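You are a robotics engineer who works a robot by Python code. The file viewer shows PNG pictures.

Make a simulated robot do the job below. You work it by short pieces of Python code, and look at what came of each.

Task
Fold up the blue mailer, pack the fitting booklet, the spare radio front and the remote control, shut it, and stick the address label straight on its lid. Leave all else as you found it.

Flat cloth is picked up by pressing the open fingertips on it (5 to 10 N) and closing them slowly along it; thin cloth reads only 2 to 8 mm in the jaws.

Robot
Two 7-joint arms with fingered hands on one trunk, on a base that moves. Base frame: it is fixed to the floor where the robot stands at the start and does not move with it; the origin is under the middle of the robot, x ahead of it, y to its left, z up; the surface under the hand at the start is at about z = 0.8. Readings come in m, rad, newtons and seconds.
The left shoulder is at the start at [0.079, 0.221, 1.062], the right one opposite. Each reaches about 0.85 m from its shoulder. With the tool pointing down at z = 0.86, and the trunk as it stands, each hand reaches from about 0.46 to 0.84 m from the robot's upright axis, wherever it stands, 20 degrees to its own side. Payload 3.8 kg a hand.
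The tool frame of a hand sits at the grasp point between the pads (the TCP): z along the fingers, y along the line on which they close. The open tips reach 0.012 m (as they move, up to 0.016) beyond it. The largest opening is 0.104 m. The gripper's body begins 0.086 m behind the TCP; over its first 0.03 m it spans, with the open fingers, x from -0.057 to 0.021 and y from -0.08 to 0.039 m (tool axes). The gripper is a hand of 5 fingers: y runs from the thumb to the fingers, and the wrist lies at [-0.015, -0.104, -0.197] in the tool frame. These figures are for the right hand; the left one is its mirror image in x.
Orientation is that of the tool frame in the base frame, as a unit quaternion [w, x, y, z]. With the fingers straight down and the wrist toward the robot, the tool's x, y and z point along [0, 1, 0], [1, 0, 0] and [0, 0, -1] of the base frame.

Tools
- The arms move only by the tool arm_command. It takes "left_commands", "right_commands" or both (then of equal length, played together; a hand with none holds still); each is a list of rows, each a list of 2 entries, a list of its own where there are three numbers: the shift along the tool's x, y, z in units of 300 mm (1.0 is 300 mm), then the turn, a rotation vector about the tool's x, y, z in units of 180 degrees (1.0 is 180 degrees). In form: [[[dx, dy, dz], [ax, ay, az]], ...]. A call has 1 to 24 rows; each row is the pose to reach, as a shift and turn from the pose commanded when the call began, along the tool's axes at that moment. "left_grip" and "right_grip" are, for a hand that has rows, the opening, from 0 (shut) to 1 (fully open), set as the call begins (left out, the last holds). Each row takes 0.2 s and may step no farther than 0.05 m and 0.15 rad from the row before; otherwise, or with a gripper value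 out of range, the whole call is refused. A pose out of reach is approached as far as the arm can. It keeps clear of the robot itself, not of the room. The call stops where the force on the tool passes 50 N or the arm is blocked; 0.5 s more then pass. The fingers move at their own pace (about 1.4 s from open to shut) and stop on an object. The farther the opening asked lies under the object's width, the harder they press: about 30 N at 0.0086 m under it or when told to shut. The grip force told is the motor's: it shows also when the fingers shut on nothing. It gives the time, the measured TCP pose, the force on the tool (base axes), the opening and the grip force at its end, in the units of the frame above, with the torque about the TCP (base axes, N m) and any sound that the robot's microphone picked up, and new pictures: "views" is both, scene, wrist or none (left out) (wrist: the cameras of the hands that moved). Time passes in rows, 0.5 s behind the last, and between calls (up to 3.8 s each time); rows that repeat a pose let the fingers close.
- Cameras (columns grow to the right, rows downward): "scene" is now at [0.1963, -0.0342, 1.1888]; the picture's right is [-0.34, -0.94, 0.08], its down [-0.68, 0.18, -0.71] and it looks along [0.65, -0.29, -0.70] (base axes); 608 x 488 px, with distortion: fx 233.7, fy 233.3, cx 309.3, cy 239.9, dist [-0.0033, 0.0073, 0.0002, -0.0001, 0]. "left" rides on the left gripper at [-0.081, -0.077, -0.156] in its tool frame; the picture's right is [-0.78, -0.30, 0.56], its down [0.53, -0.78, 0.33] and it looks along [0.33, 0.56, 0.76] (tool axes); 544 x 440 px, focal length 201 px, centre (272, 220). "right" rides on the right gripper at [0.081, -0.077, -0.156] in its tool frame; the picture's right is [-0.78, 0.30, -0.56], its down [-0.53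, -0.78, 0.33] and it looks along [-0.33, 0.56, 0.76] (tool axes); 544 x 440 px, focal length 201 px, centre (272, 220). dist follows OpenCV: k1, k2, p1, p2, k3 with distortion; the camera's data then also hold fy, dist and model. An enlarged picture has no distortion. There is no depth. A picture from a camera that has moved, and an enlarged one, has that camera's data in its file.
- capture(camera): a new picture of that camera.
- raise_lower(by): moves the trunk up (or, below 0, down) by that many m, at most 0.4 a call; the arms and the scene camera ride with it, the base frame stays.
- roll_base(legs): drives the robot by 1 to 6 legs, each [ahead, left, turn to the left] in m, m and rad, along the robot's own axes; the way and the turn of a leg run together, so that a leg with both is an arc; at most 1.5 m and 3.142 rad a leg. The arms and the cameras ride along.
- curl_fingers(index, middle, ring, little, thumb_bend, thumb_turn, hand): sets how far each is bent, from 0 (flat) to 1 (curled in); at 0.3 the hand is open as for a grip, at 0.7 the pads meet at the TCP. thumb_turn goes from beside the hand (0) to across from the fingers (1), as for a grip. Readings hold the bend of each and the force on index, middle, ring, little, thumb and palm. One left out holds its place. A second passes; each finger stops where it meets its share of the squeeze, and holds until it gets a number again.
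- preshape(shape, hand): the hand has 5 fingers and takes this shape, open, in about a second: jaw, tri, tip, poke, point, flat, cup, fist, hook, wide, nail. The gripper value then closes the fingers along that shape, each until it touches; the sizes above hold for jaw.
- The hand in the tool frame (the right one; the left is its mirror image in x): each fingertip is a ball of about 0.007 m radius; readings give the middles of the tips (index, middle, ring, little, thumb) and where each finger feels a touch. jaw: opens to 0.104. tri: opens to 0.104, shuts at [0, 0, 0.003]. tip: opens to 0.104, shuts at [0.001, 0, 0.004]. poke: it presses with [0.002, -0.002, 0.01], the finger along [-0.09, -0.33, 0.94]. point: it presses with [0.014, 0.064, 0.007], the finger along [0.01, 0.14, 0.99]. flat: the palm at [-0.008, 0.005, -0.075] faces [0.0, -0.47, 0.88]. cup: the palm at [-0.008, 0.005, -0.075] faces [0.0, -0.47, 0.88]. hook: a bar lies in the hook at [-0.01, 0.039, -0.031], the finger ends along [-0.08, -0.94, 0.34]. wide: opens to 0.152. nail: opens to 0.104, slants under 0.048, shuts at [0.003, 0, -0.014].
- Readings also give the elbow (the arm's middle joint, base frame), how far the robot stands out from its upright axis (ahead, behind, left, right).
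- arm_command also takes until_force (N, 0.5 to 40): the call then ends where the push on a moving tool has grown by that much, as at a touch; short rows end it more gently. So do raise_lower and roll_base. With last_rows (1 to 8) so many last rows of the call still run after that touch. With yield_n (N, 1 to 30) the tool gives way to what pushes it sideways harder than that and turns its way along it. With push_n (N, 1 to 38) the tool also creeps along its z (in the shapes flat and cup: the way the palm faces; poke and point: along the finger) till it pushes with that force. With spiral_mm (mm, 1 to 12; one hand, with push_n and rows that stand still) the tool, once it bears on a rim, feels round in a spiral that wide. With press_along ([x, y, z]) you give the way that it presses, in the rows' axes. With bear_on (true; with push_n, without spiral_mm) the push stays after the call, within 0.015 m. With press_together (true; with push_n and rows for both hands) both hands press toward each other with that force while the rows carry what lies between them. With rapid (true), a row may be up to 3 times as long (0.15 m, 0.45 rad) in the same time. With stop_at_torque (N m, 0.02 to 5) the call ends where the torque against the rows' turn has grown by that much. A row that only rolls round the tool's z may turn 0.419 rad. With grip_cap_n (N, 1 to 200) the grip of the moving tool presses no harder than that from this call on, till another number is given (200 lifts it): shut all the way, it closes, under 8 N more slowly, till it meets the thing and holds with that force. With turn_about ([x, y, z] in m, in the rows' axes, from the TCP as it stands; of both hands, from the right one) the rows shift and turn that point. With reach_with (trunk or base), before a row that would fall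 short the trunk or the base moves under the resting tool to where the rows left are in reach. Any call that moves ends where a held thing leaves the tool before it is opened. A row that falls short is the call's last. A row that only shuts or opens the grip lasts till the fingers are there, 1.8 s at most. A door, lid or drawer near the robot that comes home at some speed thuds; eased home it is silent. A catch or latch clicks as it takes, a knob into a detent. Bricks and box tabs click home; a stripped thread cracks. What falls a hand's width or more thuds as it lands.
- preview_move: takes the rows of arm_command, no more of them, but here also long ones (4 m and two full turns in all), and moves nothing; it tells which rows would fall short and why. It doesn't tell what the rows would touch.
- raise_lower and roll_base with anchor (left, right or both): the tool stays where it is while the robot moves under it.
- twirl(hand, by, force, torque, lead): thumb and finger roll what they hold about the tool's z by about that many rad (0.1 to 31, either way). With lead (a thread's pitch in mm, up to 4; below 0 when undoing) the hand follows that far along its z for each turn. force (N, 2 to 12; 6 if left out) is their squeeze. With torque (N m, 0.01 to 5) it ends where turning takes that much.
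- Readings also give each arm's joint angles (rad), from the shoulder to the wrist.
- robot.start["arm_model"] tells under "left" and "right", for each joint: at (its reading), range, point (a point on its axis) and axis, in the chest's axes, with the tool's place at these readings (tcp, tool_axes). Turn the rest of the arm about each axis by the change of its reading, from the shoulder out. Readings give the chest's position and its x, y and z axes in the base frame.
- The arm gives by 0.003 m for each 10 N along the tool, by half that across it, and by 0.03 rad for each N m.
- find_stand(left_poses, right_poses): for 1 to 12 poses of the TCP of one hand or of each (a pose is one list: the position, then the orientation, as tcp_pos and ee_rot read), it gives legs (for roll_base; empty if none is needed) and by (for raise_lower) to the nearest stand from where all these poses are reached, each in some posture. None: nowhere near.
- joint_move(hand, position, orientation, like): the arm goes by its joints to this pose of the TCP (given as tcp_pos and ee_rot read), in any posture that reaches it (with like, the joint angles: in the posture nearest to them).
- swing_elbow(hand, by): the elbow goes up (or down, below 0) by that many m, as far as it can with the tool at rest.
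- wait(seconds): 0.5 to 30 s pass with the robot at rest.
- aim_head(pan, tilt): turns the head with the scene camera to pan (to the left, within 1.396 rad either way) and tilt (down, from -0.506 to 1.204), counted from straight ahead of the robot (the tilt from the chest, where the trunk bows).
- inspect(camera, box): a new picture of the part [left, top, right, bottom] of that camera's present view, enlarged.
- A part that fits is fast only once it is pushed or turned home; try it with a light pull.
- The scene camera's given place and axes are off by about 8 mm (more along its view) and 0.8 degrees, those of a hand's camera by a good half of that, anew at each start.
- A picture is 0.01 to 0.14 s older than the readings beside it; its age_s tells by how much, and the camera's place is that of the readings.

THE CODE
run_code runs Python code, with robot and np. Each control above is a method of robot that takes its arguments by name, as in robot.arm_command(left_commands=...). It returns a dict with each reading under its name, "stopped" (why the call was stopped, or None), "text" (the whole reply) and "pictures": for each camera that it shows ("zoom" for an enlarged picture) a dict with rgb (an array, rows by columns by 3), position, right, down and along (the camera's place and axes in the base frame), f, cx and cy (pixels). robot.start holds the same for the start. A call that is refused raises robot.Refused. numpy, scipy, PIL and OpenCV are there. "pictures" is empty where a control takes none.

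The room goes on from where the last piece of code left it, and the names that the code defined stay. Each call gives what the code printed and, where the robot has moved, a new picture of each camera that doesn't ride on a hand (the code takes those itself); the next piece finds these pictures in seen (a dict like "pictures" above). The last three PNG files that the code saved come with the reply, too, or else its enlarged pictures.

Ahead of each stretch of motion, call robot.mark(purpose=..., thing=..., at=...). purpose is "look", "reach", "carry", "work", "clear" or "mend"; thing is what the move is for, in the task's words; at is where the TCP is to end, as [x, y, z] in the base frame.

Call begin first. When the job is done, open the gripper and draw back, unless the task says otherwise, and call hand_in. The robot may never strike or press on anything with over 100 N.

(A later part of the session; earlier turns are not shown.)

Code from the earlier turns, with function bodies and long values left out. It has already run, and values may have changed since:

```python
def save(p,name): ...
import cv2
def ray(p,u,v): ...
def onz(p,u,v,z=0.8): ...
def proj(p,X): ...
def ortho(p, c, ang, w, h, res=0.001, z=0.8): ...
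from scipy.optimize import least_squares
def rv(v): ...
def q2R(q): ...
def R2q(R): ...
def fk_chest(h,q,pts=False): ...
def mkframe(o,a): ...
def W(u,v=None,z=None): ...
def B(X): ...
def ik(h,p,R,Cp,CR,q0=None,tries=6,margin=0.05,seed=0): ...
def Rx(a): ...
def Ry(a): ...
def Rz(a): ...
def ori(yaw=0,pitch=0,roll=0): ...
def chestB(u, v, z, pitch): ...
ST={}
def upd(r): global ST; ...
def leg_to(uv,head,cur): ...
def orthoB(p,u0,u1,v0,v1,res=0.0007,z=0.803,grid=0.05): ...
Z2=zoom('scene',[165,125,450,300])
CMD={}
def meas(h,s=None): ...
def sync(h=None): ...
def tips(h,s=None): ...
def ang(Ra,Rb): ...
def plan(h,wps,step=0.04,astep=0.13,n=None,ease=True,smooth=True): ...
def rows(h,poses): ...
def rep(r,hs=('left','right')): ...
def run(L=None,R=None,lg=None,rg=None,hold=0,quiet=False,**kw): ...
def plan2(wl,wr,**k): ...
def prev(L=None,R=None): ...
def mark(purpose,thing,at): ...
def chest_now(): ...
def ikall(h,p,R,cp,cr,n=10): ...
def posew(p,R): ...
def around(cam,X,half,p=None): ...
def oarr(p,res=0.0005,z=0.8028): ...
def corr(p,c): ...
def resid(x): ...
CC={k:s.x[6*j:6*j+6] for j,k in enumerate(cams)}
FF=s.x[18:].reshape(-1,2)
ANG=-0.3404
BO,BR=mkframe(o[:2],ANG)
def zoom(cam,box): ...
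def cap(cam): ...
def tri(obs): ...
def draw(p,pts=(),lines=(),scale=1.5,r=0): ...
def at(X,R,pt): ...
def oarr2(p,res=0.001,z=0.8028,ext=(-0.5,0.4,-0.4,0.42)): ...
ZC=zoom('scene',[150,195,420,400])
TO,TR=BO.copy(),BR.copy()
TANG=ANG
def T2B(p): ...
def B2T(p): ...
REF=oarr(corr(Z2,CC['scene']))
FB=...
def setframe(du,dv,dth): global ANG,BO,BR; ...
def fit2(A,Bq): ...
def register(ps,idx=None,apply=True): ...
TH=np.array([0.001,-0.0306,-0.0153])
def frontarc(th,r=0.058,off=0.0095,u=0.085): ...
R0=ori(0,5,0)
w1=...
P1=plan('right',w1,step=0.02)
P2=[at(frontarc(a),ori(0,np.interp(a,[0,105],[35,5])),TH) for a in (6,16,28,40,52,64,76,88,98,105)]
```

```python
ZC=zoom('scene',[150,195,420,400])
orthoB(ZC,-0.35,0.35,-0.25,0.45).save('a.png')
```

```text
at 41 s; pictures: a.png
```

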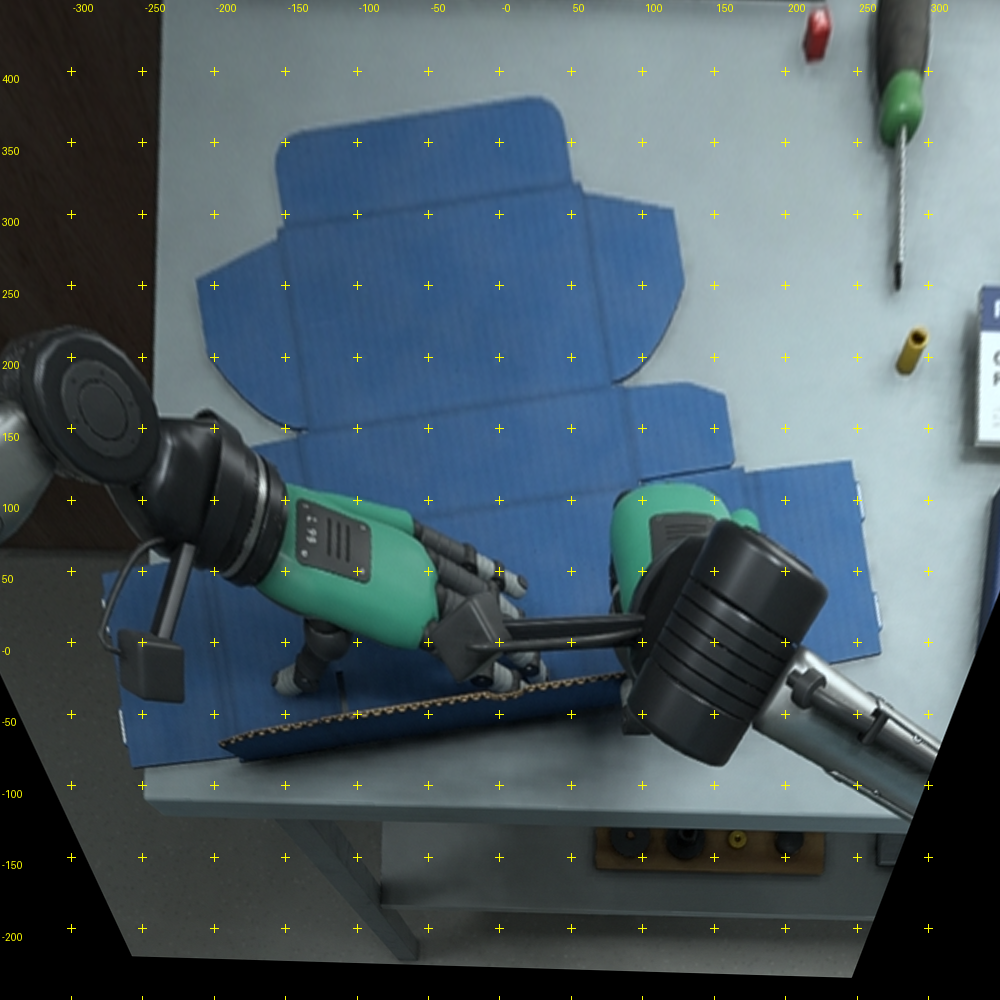

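```python
setframe(-0.005,0.0185,np.radians(8.7));register([ZC])
ZM=0.8014
A=dict(f=80,b=0,efl=0,efr=0,ebl=0,ebr=0,sl=0,sr=0,sl1=0,sl2=0,sr1=0,sr2=0,lid=0,wl=0,wr=0,tk=0)
def hinge(Tm,p,ax,a):
    M=np.eye(4);Rr=rv(np.array(ax,float)*np.radians(a));M[:3,:3]=Rr;M[:3,3]=np.array(p)-Rr@np.array(p);return Tm@M
def frames(A):
    I=np.eye(4);I[2,3]=ZM;F={'base':I}
    F['f']=hinge(I,(0,-0.074,0),(-1,0,0),A['f']);F['b']=hinge(I,(0,0.074,0),(1,0,0),A['b'])
    F['lid']=hinge(F['b'],(0,0.145,0),(1,0,0),A['lid']);F['tk']=hinge(F['lid'],(0,0.2885,0),(1,0,0),A['tk'])
    for s,k in ((1,'r'),(-1,'l')):
        ax=(0,-s,0)
        F['ef'+k]=hinge(F['f'],(s*0.115,0,0),ax,A['ef'+k]);F['eb'+k]=hinge(F['b'],(s*0.115,0,0),ax,A['eb'+k])
        F['s'+k]=hinge(I,(s*0.118,0,0),ax,A['s'+k]);F['s'+k+'1']=hinge(F['s'+k],(s*0.189,0,0),ax,A['s'+k+'1']);F['s'+k+'2']=hinge(F['s'+k+'1'],(s*0.1955,0,0),ax,A['s'+k+'2'])
        F['w'+k]=hinge(F['lid'],(s*0.1065,0,0),ax,A['w'+k])
    return F
POLY={'base':[(-118,-74),(118,-74),(118,74),(-118,74)],'f':[(-115,-74),(115,-74),(115,-144.5),(11,-144.5),(0,-134),(-11,-144.5),(-115,-144.5)],'b':[(-115,74),(115,74),(115,145),(-115,145)],
 'lid':[(-106.5,145),(106.5,145),(106.5,288.5),(-106.5,288.5)],'tk':[(-102,288.5),(102,288.5),(102,335),(97,348),(84,353),(-84,353),(-97,348),(-102,335)]}
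for s,k in ((1,'r'),(-1,'l')):
    m=lambda L:[(s*a,b) for a,b in L]
    POLY['ef'+k]=m([(115,-77),(184.5,-77),(184.5,-127),(161,-139),(115,-142)]);POLY['eb'+k]=m([(115,77),(184.5,77),(184.5,127),(161,139),(115,142)])
    POLY['s'+k]=m([(118,-75),(189,-75),(189,75),(118,75)]);POLY['s'+k+'1']=m([(189,-70.5),(195.5,-70.5),(195.5,70.5),(189,70.5)])
    POLY['s'+k+'2']=m([(195.5,-70.5),(265,-68),(265,-54),(268,-52),(268,-26),(265,-24),(265,24),(268,26),(268,52),(265,54),(265,68),(195.5,70.5)])
    POLY['w'+k]=m([(106.5,146),(125,152),(145,171),(168.5,208),(168.5,259),(106.5,281)])
def pt(A,k,x,y,z=0): return (frames(A)[k]@np.array([x,y,z,1.]))[:3]
def model(A,keys=None):
    F=frames(A);out=[]
    for k,P in POLY.items():
        if keys and k not in keys: continue
        Q=np.array([[a/1000,b/1000,0,1] for a,b in P+[P[0]]]);out.append((Q@F[k].T)[:,:3])
    return out
def fitang(A,keys,obs):
    # obs: (picture,u,v,panel,x,y) in mm of the flat blank
    def f(x):
        a=dict(A);a.update(zip(keys,x))
        return np.concatenate([(proj(p,W(pt(a,k,X/1000,Y/1000)))[0]-[u,v])/p['f']*np.linalg.norm(p['position']-W(pt(a,k,X/1000,Y/1000)))*1000 for p,u,v,k,X,Y in obs])
    s=least_squares(f,[A[k] for k in keys]);print(dict(zip(keys,np.round(s.x,1))),'res mm',np.round(s.fun,1));A.update(zip(keys,s.x))
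LC=cap('left');RC=cap('right')
fitang(A,['f'],[(LC,414,427,'efl',-184.5,-127)])
draw(ZC,tips('left'),model(A)).save('a.png');draw(LC,tips('left'),model(A)).save('b.png')
print(tips('left'));print(tips('right'))
```

```text
box in table frame [-0.0442 -0.0548] 9.95812965233254
used [5, 6, 8, 11, 12, 13, 14, 15, 16, 17, 21, 23, 24, 25, 26] of 15 t [-0.0009  0.0027] th 0.061888347778130744 res 0.001291323547230107
box in table frame [-0.0456 -0.0523] 10.02001800011067
{'f': np.float64(69.4)} res mm [1.2 2.1]
[[ 0.015  -0.0674  0.8113]
 [ 0.026  -0.0527  0.809 ]
 [ 0.0214 -0.0305  0.8113]
 [ 0.0177 -0.0129  0.8397]
 [-0.148  -0.0324  0.8084]]
[[ 0.0763 -0.0873  0.8874]
 [ 0.0915 -0.0791  0.8924]
 [ 0.107  -0.0846  0.8998]
 [ 0.1194 -0.0882  0.9071]
 [ 0.0781 -0.1019  0.8569]]
at 41 s; pictures: a.png, b.png
```

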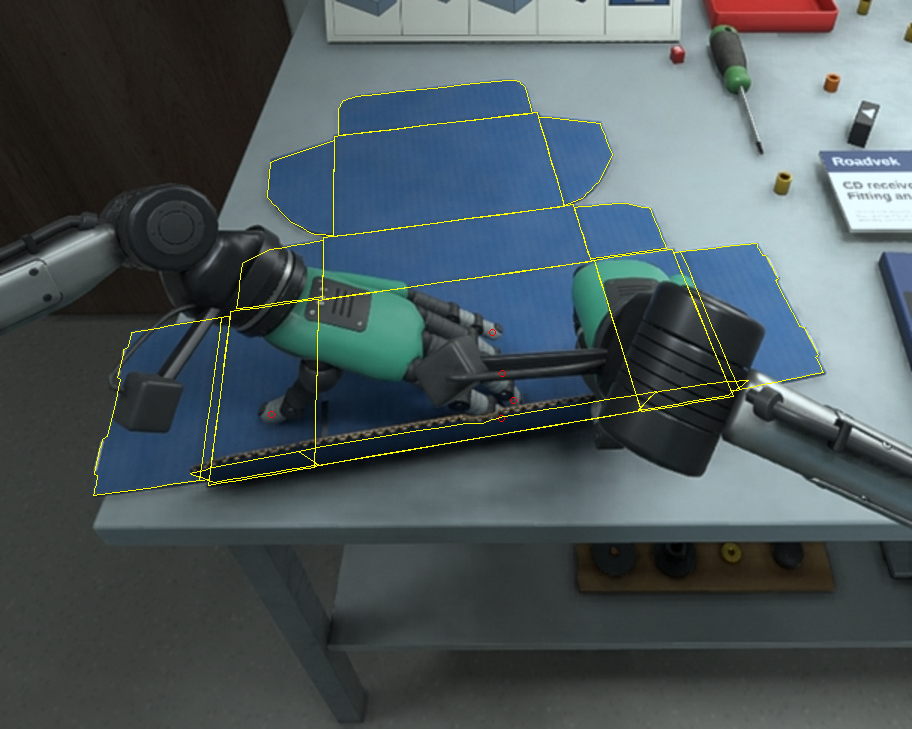

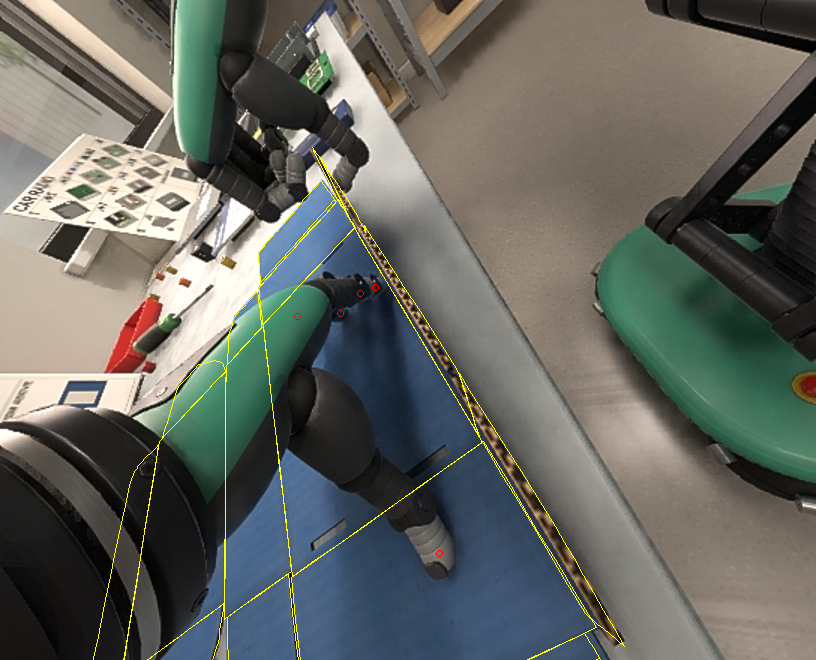

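```python
mark('mend','blue mailer: hold its base firmly',(-0.04,0.02,0.815))
sync()
pl,Rl=CMD['left']
Rp=plan('right',[at(frontarc(42,u=0.074),ori(0,15),TH)],n=3)
Lp=[CMD['left']]*2+plan('left',[(pl+[0.005,0.012,0.022],None),((-0.042,0.02,0.835),ori(-75,0,0))],n=4)
r=run(Lp,Rp,quiet=True)
r=upd(robot.preshape(shape='jaw',hand='left'));print(tips('left'))
ZC=zoom('scene',[150,195,420,400]);register([ZC])
LC=cap('left');RC=cap('right')
draw(ZC,tips('left'),model(A)).save('a.png');draw(LC,tips('left'),model(A)).save('b.png')
```

```text
Traceback (most recent call last):
  File "code37", line 7, in <module>
    r=run(Lp,Rp,quiet=True)
  File "code12", line 50, in run
    r=upd(robot.arm_command(**a))
          ~~~~~~~~~~~~~~~~~^^^^^
Refused: row 4 steps farther than a row can; nothing moved
at 41 s; pictures: scene
```

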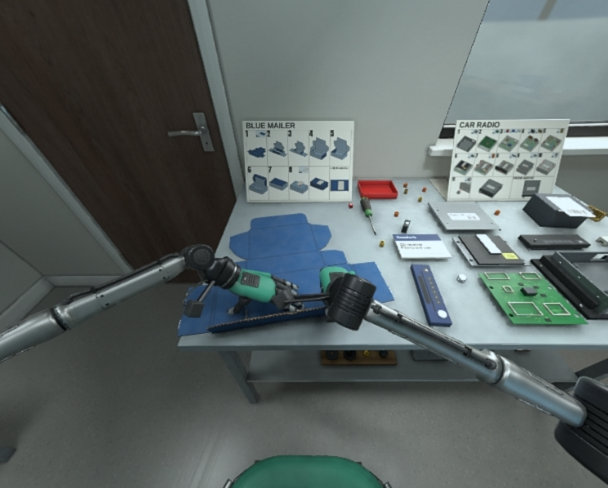

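```python
Rp=plan('right',[at(frontarc(42,u=0.074),ori(0,15),TH)],n=3)
Lp=[CMD['left']]*2+plan('left',[(pl+[0.005,0.012,0.028],None)],n=2)
r=run(Lp,Rp,quiet=True)
r=run(L=plan('left',[((-0.042,0.02,0.824),ori(-75,0,0))],n=6),lg=0.17,hold=1)
print(r['left_fingertips']);print(tips('left'))
ZC=zoom('scene',[150,195,420,400]);register([ZC])
LC=cap('left');RC=cap('right')
draw(ZC,tips('left'),model(A)).save('a.png');draw(LC,tips('left'),model(A)).save('b.png');draw(RC,tips('left'),model(A)).save('c.png')
```

```text
t 42.7 stopped: stopped in row 4 (left hand): the held thing left the tool; the commanded pose is now the measured one
  left tcp [-0.0624 -0.0408  0.8089] err [ -3.2  -6.2 -16.3] 0.009 F [ 0.8 -0.1 -0.4] gap 0.1512 gf 0.0 ff [0.1, 0.0, 0.0, 0.0, 0.0, 0.1]
  right tcp [ 0.0744 -0.089   0.8261] err [-0.6  1.  -0.2] 0.008 F [ 0.2 -0.3  1. ] gap 0.0177 gf 0.0 ff [0.0, 0.1, 0.0, 0.0, 0.0, 0.0]
  > left joints allow a turn about the tool's z of: [2.443, -3.491]
  > right joints allow a turn about the tool's z of: [1.571, -4.538]
  > stopped in row 4 (left hand): the held thing left the tool; the commanded pose is now the measured one
t 44.5 stopped: None
  left tcp [-0.0429  0.0192  0.8244] err [-0.9 -0.8  0.4] 0.002 F [0.5 0.8 0.2] gap 0.0388 gf 0.0 ff [0.0, 0.0, 0.0, 0.1, 0.0, 0.1]
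  right tcp [ 0.0744 -0.0888  0.826 ] err [-0.   0.2 -0.1] 0.005 F [0.1 0.  0.5] gap 0.0177 gf 0.1 ff [0.0, 0.0, 0.0, 0.0, 0.0, 0.0]
  > left joints allow a turn about the tool's z of: [2.443, -2.269]
[[-0.0067, 0.0204, 0.0047], [0.0107, 0.0207, 0.0041], [0.0282, 0.0209, 0.0], [0.0411, 0.0418, -0.0119], [0.0003, -0.0354, 0.0031]]
[[-0.0215  0.018   0.8197]
 [-0.0257  0.0349  0.8203]
 [-0.03    0.0518  0.8243]
 [-0.0132  0.0697  0.8362]
 [-0.0772  0.0103  0.8213]]
used [1, 2, 5, 6, 7, 8, 11, 13, 14, 15, 17, 21, 22, 23, 24, 25] of 16 t [-0.0004  0.0014] th 0.5507772636830792 res 0.0013507158343512833
box in table frame [-0.0462 -0.0509] 10.570795263793748
at 45 s; pictures: scene, a.png, b.png, c.png
```

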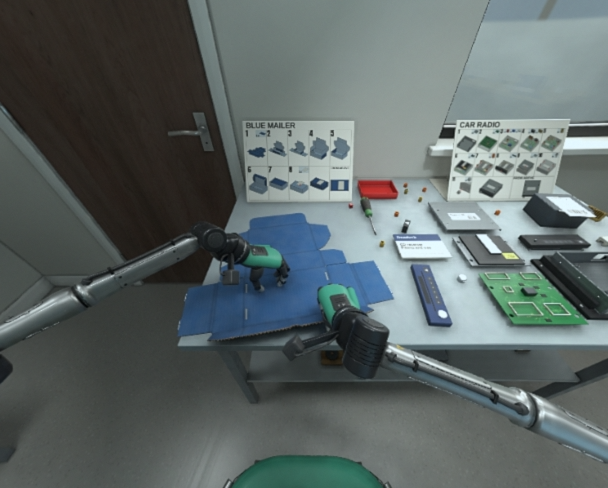

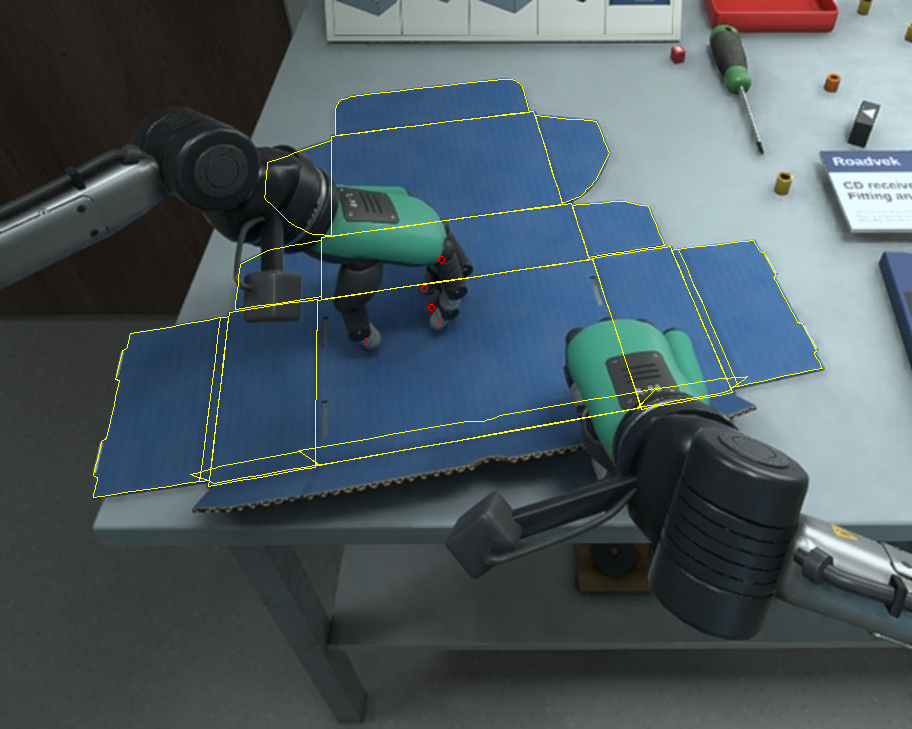

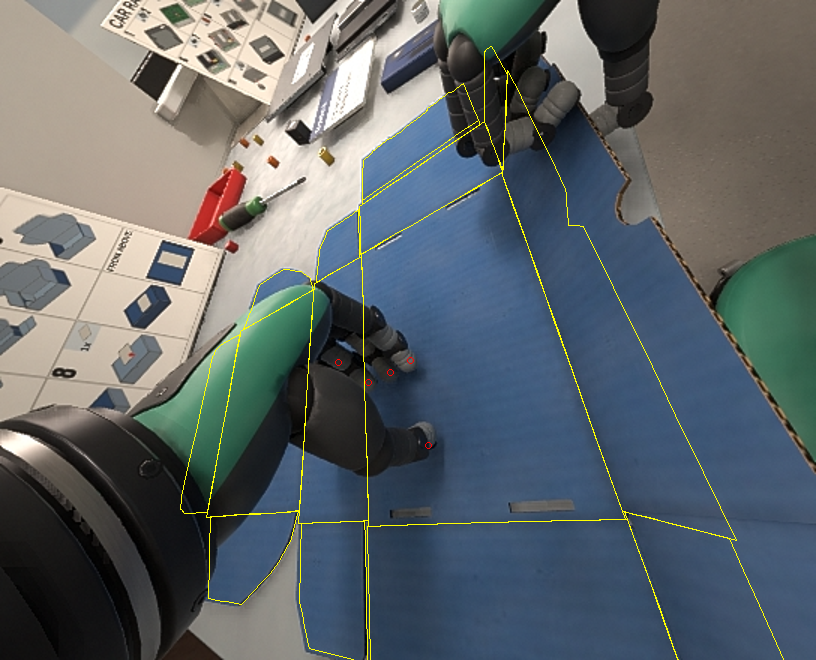

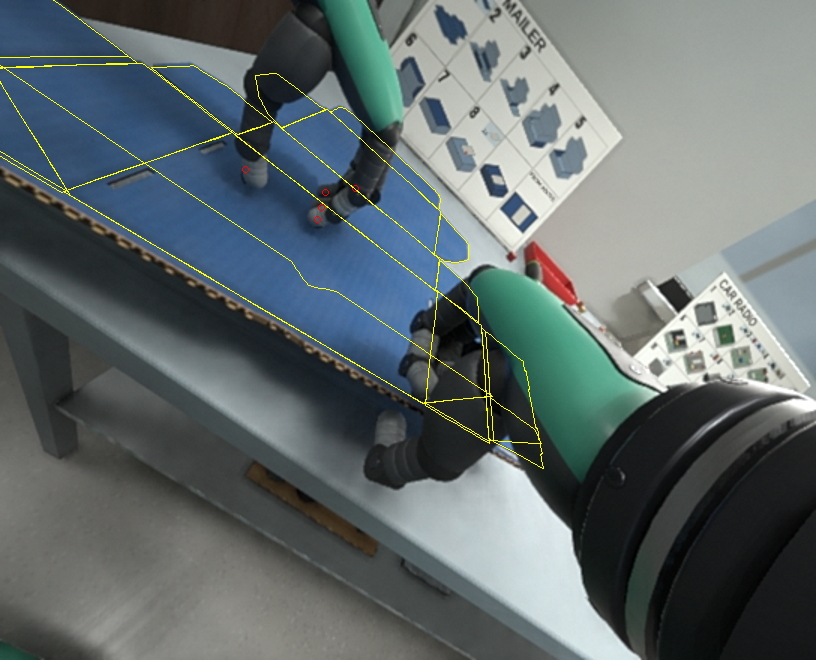

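```python
fitang(A,['f'],[(LC,654/1.5,218/1.5,'f',-11,-144.5),(LC,629/1.5,178/1.5,'f',11,-144.5),(ZC,193/1.5,510/1.5,'efl',-184.5,-127)])
p,R=CMD['left']
r=run(L=plan('left',[(p+[0,0,-0.0095],R)],n=2),quiet=True)
r=run(L=[CMD['left']]*4,push_n=18,bear_on=True)
P2=[at(frontarc(a,u=0.07),ori(0,np.interp(a,[42,118],[15,0])),TH) for a in (50,62,76,90,102,112,118)]
mark('work','blue mailer: fold the front wall up',P2[-1][0])
r=run(R=P2,hold=2)
print(tips('right')[[0,4]])
ZC=zoom('scene',[150,195,420,400]);register([ZC])
LC=cap('left');RC=cap('right');A['f']=116
draw(ZC,tips('left'),model(A)).save('a.png');draw(LC,tips('left'),model(A)).save('b.png');draw(RC,tips('left'),model(A)).save('c.png')
```

```text
{'f': np.float64(46.5)} res mm [-0.7  0.9  0.2  3.  -0.4  0.1]
t 46.8 stopped: None
  left tcp [-0.0415  0.019   0.8143] err [-0.   0.  -0.2] 0.002 F [ 0.1 -1.  19.2] gap 0.0286 gf 6.7 ff [4.9, 0.1, 0.1, 0.0, 13.6, 0.0]
  right tcp [ 0.0746 -0.0938  0.8274] err [ 0.7 -2.7  1.3] 0.0 F [ 0.4  0.1 -0.3] gap 0.0177 gf 0.0 ff [0.0, 0.0, 0.1, 0.0, 0.1, 0.1]
  > left_touch: [[-0.0099, 0.0193, 0.0121], -, -, -, [-0.0039, -0.0254, 0.0117]]
  > left joints allow a turn about the tool's z of: [2.269, -2.269]
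t 48.8 stopped: None
  left tcp [-0.0402  0.0188  0.8135] err [ 1.3 -0.2 -0.8] 0.011 F [-0.3  0.7 17.9] gap 0.0258 gf 0.9 ff [4.1, 3.7, 0.0, 0.1, 9.4, 0.1]
  right tcp [ 0.0725 -0.0279  0.8441] err [ 1.5 -3.3  2.3] 0.008 F [ 1.1 -4.6  0.9] gap 0.0193 gf 1.9 ff [0.0, 0.0, 0.0, 0.0, 4.4, 0.0]
  > left_touch: [[-0.0089, 0.0151, 0.0107], [0.0082, 0.016, 0.0099], -, -, [-0.0046, -0.0139, 0.0097]]
  > right_touch: [-, -, -, -, [-0.0018, -0.0277, -0.0043]]
  > right joints allow a turn about the tool's z of: [1.047, -3.491]
[[ 0.0679 -0.0431  0.8869]
 [ 0.0717 -0.0613  0.8578]]
used [5, 7, 8, 11, 13, 14, 15, 19, 23, 24, 25] of 11 t [-0.      0.0013] th 0.5201222203249595 res 0.0014524840876334066
box in table frame [-0.0465 -0.0496] 11.090917484118707
at 49 s; pictures: scene, a.png, b.png, c.png
```

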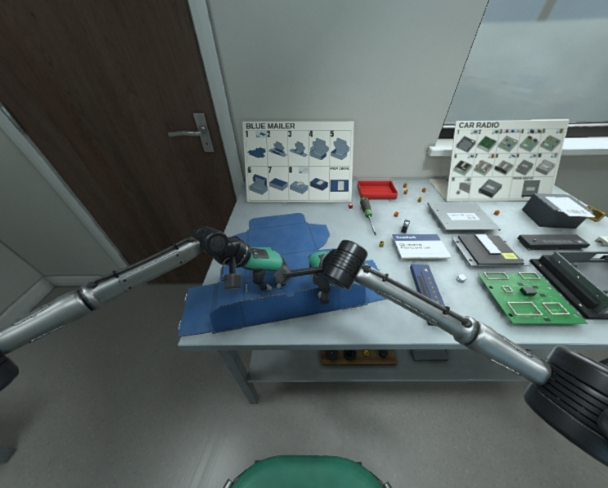

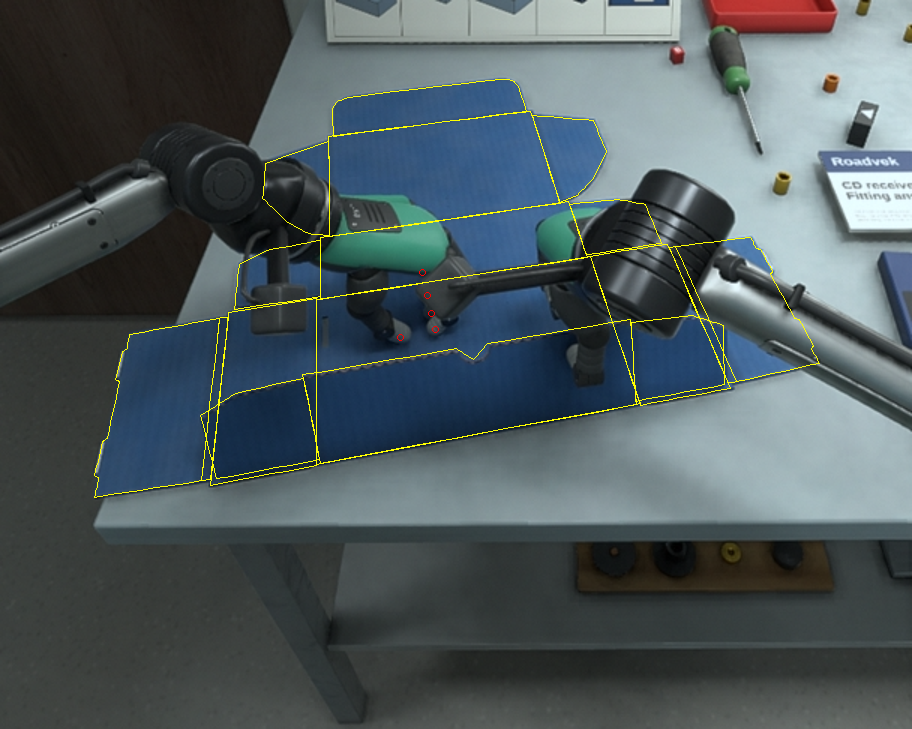

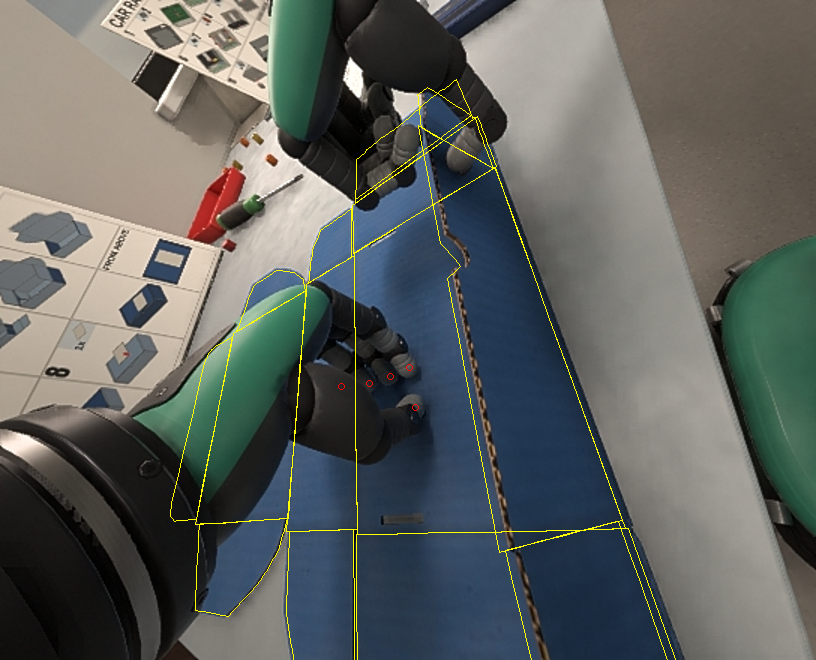

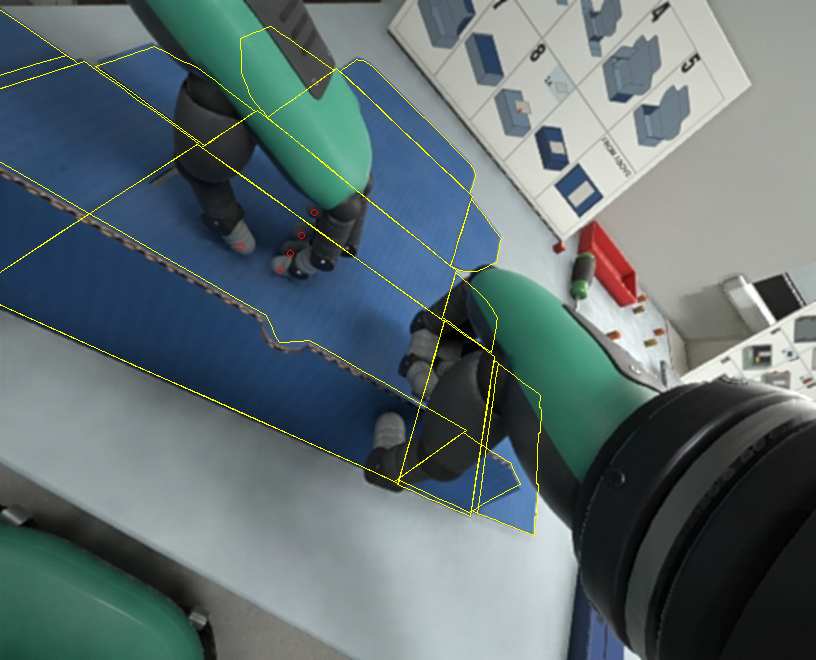

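```python
def eararc(a,s=1,fr=-1,r=0.05,off=0.0095,h=0.046,dv=0.0):
    # s: +1 right, -1 left; fr: -1 front, +1 back
    a=np.radians(a)
    return np.array([s*(0.115+r*np.cos(a)+off*np.sin(a)),fr*(0.074+dv-r*np.sin(a)+off*np.cos(a)),0.8+h])
w=[at((0.074,-0.088,0.857),ori(0,0),TH),at((0.11,-0.099,0.852),ori(0,0),TH),at((0.16,-0.096,0.847),ori(3,0),TH)]
P1=plan('right',w,step=0.025)
P2=[at(eararc(a),ori(np.interp(a,[0,120],[5,62]),0),TH) for a in (0,14,30,46,62,78,94,108,120)]
mark('work','blue mailer: fold the right front ear in',P2[-1][0])
prev(R=P1+P2)
r=run(R=P1+P2,hold=1)
ZC=zoom('scene',[150,195,420,400]);register([ZC])
LC=cap('left');RC=cap('right');A['f']=88;A['efr']=116
draw(ZC,tips('left'),model(A)).save('a.png');draw(LC,tips('left'),model(A)).save('b.png');draw(RC,tips('left'),model(A)).save('c.png')
```

```text
every row is in reach
right fingertips at the last pose, as now bent (base frame): [[0.619, 0.278, 0.874], [0.637, 0.278, 0.878], [0.648, 0.266, 0.886], [0.657, 0.258, 0.893], [0.611, 0.261, 0.845]]
t 52.6 stopped: None
  left tcp [-0.04    0.018   0.8135] err [ 1.3 -0.1 -0.8] 0.011 F [ 1.8  0.5 17.9] gap 0.0259 gf 0.9 ff [4.5, 3.6, 0.1, 0.1, 9.6, 0.1]
  right tcp [ 0.0734 -0.0123  0.8301] err [ 1.8 -1.6 -0.6] 0.006 F [ 1.1 -0.   0.5] gap 0.0186 gf 0.3 ff [0.2, 0.1, 0.2, 0.0, 0.7, 0.1]
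  > left_touch: [[-0.0092, 0.0151, 0.0101], [0.0077, 0.0152, 0.0096], -, -, [-0.0044, -0.0134, 0.01]]
  > right_touch: [-, -, -, -, [0.0073, -0.0275, -0.0067]]
  > right joints allow a turn about the tool's z of: [2.443, -1.396]
used [5, 6, 7, 8, 11, 13, 14, 19, 23, 24, 25] of 11 t [ 0.0003 -0.0003] th 0.017220044921104075 res 0.0013058141245796667
box in table frame [-0.0461 -0.0498] 11.10813752903981
at 53 s; pictures: scene, a.png, b.png, c.png
```

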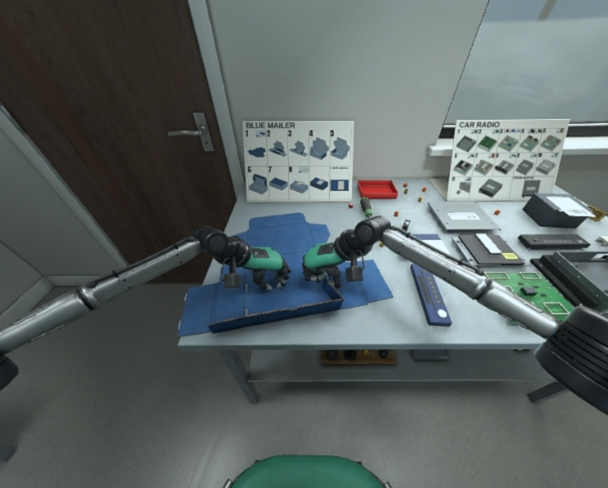

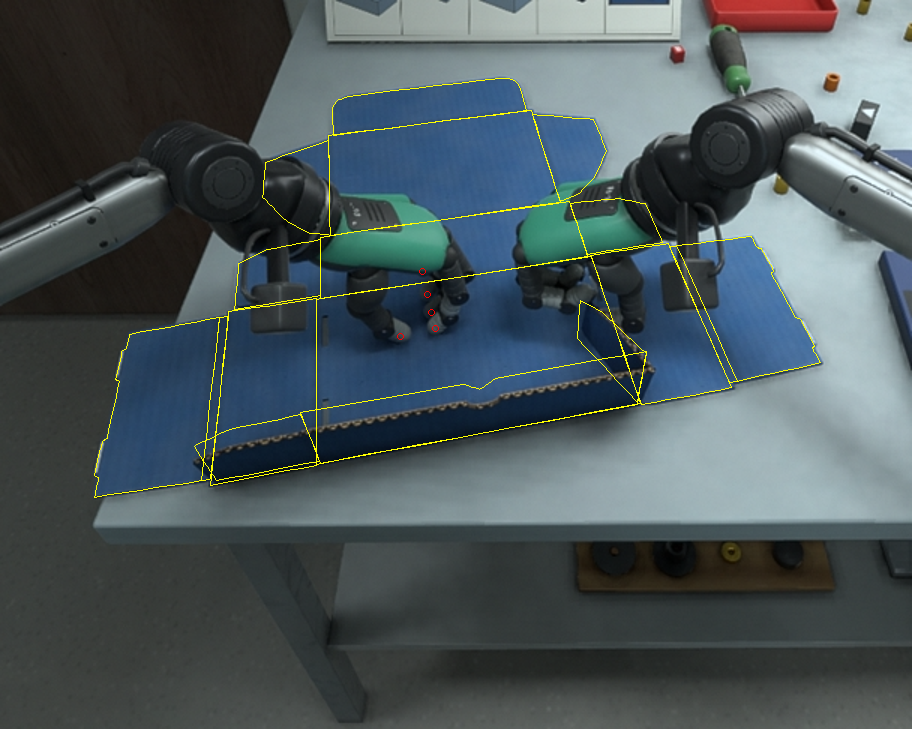

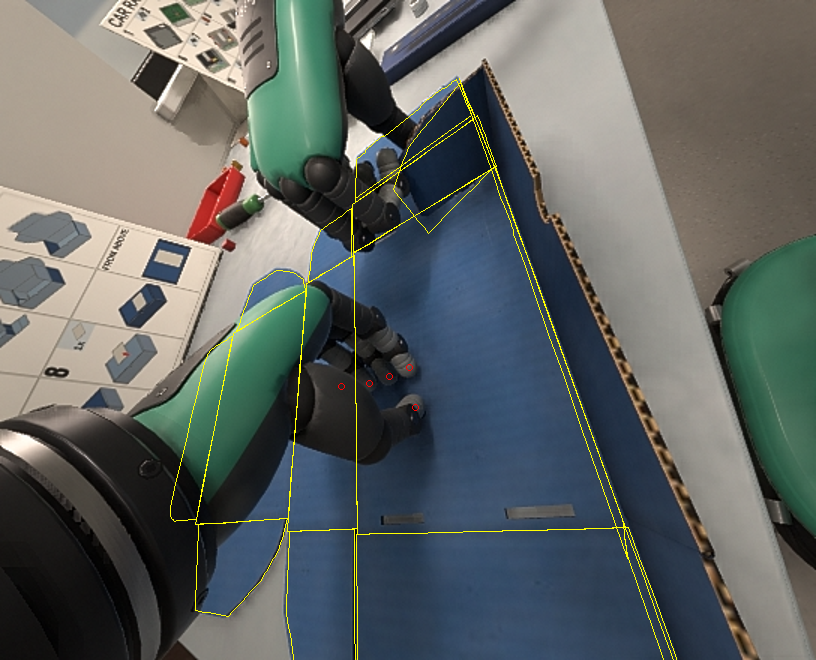

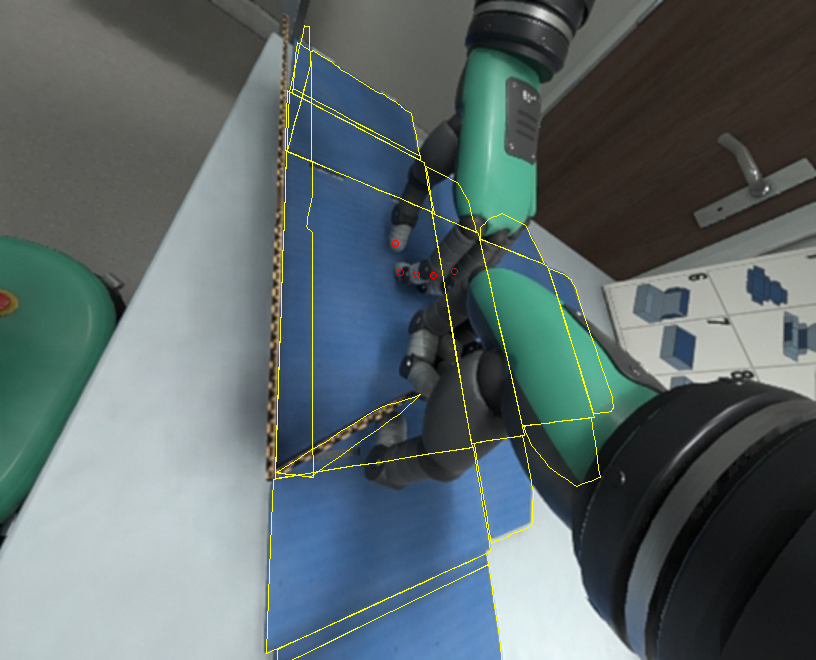

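```python
sync()
mark('clear','blue mailer',(0.05,-0.08,0.9))
Lp,Rp=plan2([((-0.045,0.022,0.84),None),((-0.16,0.07,0.88),ori(-70,0,0))],[at((0.122,-0.04,0.852),ori(58,0),TH),at((0.125,-0.06,0.895),ori(42,3),TH),((0.05,-0.092,0.895),ori(0,11))])
r=run(Lp,Rp)
r=upd(robot.preshape(shape='jaw',hand='right'));print(tips('right'))
r=upd(robot.curl_fingers(index=0,middle=0.9,ring=0.9,little=0.9,hand='left'));print(r['left_fingertips'],r['left_bend'])
ZC=zoom('scene',[150,195,420,400]);register([ZC])
LC=cap('left');RC=cap('right');A['f']=79;A['efr']=76
draw(ZC,tips('left'),model(A)).save('a.png');draw(LC,tips('left'),model(A)).save('b.png');draw(RC,tips('left'),model(A)).save('c.png')
```

```text
t 53.7 stopped: stopped in row 4 (left hand): the held thing left the tool; the commanded pose is now the measured one
  left tcp [-0.048   0.0209  0.8266] err [112.  -49.1 -53.4] 0.107 F [-0.1 -0.   0. ] gap 0.0245 gf 0.1 ff [0.1, 0.0, 0.1, 0.0, 0.0, 0.0]
  right tcp [ 0.1006 -0.024   0.8568] err [ 50.6  68.  -38.2] 0.925 F [-0.3  1.3  4.7] gap 0.0174 gf 2.6 ff [0.1, 0.0, 0.1, 0.0, 4.1, 0.1]
  > right_touch: [-, -, -, -, [0.0057, -0.0319, -0.0082]]
  > left joints allow a turn about the tool's z of: [2.443, -2.269]
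  > right joints allow a turn about the tool's z of: [3.142, -2.618]
  > stopped in row 4 (left hand): the held thing left the tool; the commanded pose is now the measured one
[[ 0.0559  0.0016  0.8495]
 [ 0.0633  0.0173  0.8509]
 [ 0.0772  0.0258  0.852 ]
 [ 0.0906  0.0387  0.868 ]
 [ 0.1472 -0.0584  0.8506]]
[[-0.0098, 0.0758, -0.0057], [0.0091, -0.0147, -0.0234], [0.0245, -0.0195, -0.0274], [0.0342, -0.0142, -0.0311], [0.0002, -0.0209, 0.0029]] [0.19, 0.83, 0.84, 0.82, 0.6, 1.0]
used [7, 8] of 2 t [-0.0045 -0.0231] th -4.344494197969671 res 0.0006751913948948223
box in table frame [-0.0461 -0.0733] 6.763643331070139
at 56 s; pictures: scene, a.png, b.png, c.png
```

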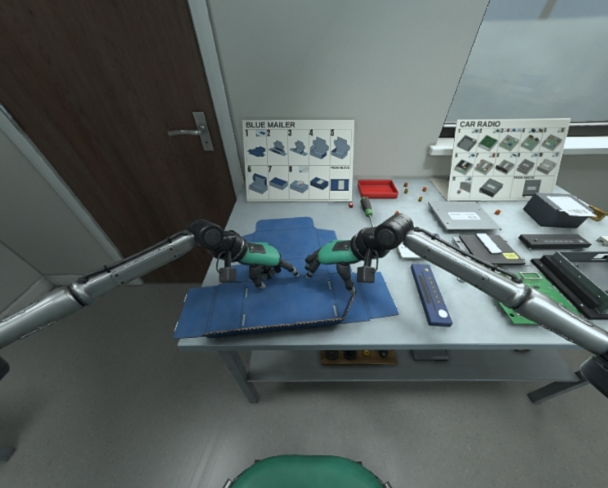

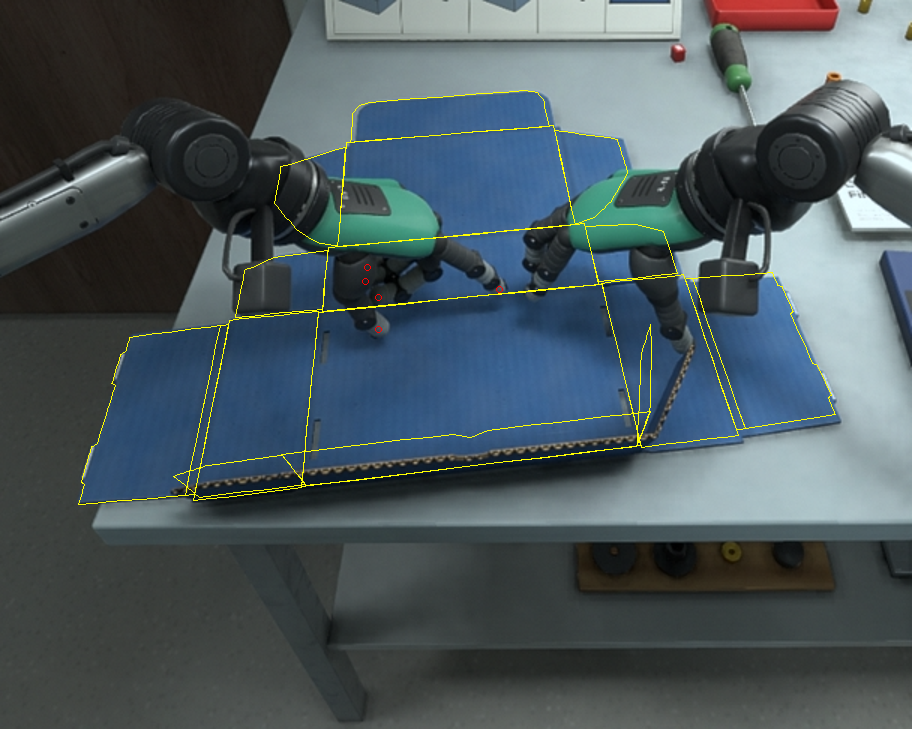

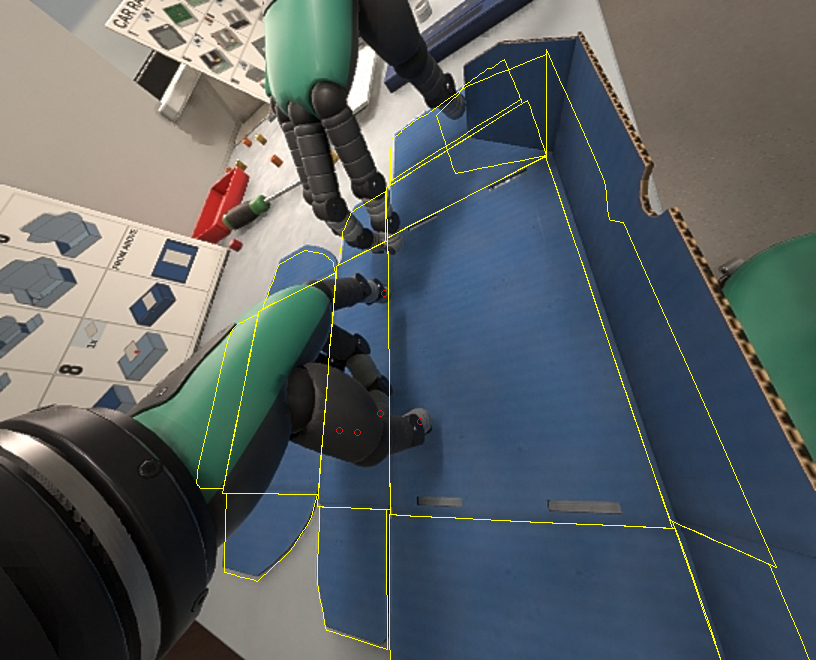

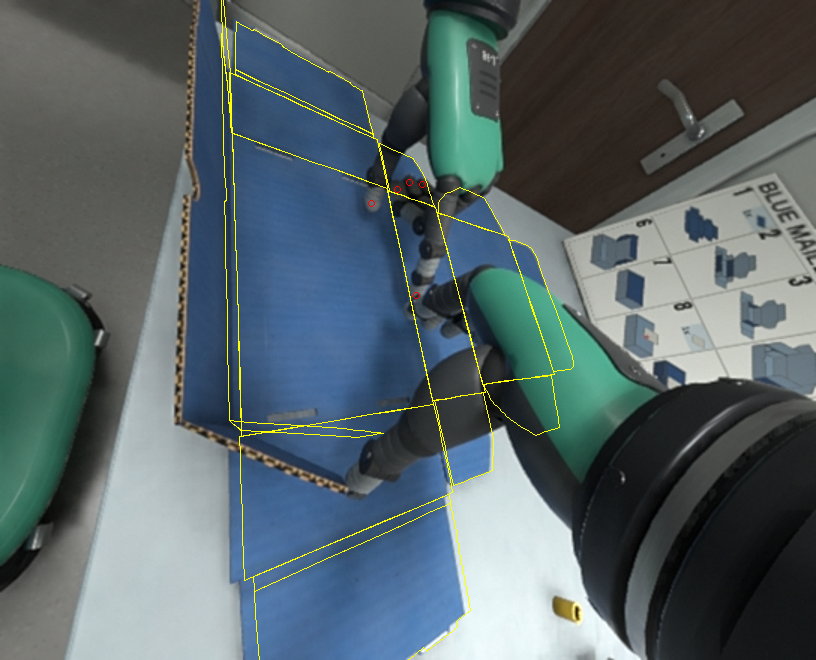

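```python
sync();rep(ST)
setframe(0.002,-0.003,np.radians(-0.8));register([ZC,LC,RC])
fitang(A,['f','efr'],[(LC,670/1.5,210/1.5,'f',-11,-144.5),(LC,650/1.5,165/1.5,'f',11,-144.5),(LC,582/1.5,34/1.5,'f',115,-144.5),(RC,179/1.5,423/1.5,'f',115,-144.5),(LC,466/1.5,63/1.5,'efr',184.5,-127),(LC,497/1.5,42/1.5,'efr',161,-139)])
print(tips('left'));print(tips('right'))
draw(ZC,tips('left'),model(A)).save('a.png');draw(LC,tips('left'),model(A)).save('b.png');draw(RC,tips('left'),model(A)).save('c.png')
```

```text
t 56.1 stopped: None
  left tcp [-0.0453  0.0395  0.8272] err [0. 0. 0.] 0.0 F [ 0.2 -0.6 -0.6] gap 0.0824 gf 0.1 ff [0.0, 0.1, 0.1, 0.0, 0.1, 0.1]
  right tcp [0.1045 0.0062 0.8529] err [0. 0. 0.] 0.0 F [-0.2  0.2  0.4] gap 0.0986 gf 0.0 ff [0.1, 0.1, 0.0, 0.0, 0.0, 0.1]
box in table frame [-0.0438 -0.0761] 5.9636433310701396
used [0, 1, 2, 3, 5, 6, 7, 8, 11, 13, 14, 23, 24, 0, 1, 2, 3, 5, 12, 15, 16, 22, 26] of 40 t [-0.0008  0.0003] th 0.14631463155814717 res 0.0019554428396383002
box in table frame [-0.0446 -0.0759] 6.109957962628288
{'f': np.float64(68.7), 'efr': np.float64(55.0)} res mm [ 0.8  0.2 -0.3  1.7 -2.1  0.2 -1.2  2.5 -1.  -0.4  1.1  0.3]
[[ 0.0279  0.0569  0.8331]
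 [-0.0638  0.0455  0.8506]
 [-0.0734  0.0585  0.8546]
 [-0.0715  0.0694  0.8583]
 [-0.0668  0.0351  0.8243]]
[[ 0.0512  0.0353  0.8511]
 [ 0.0593  0.0516  0.8508]
 [ 0.0676  0.0656  0.8546]
 [ 0.079   0.0761  0.8711]
 [ 0.1531 -0.0222  0.8507]]
at 56 s; pictures: a.png, b.png, c.png
```

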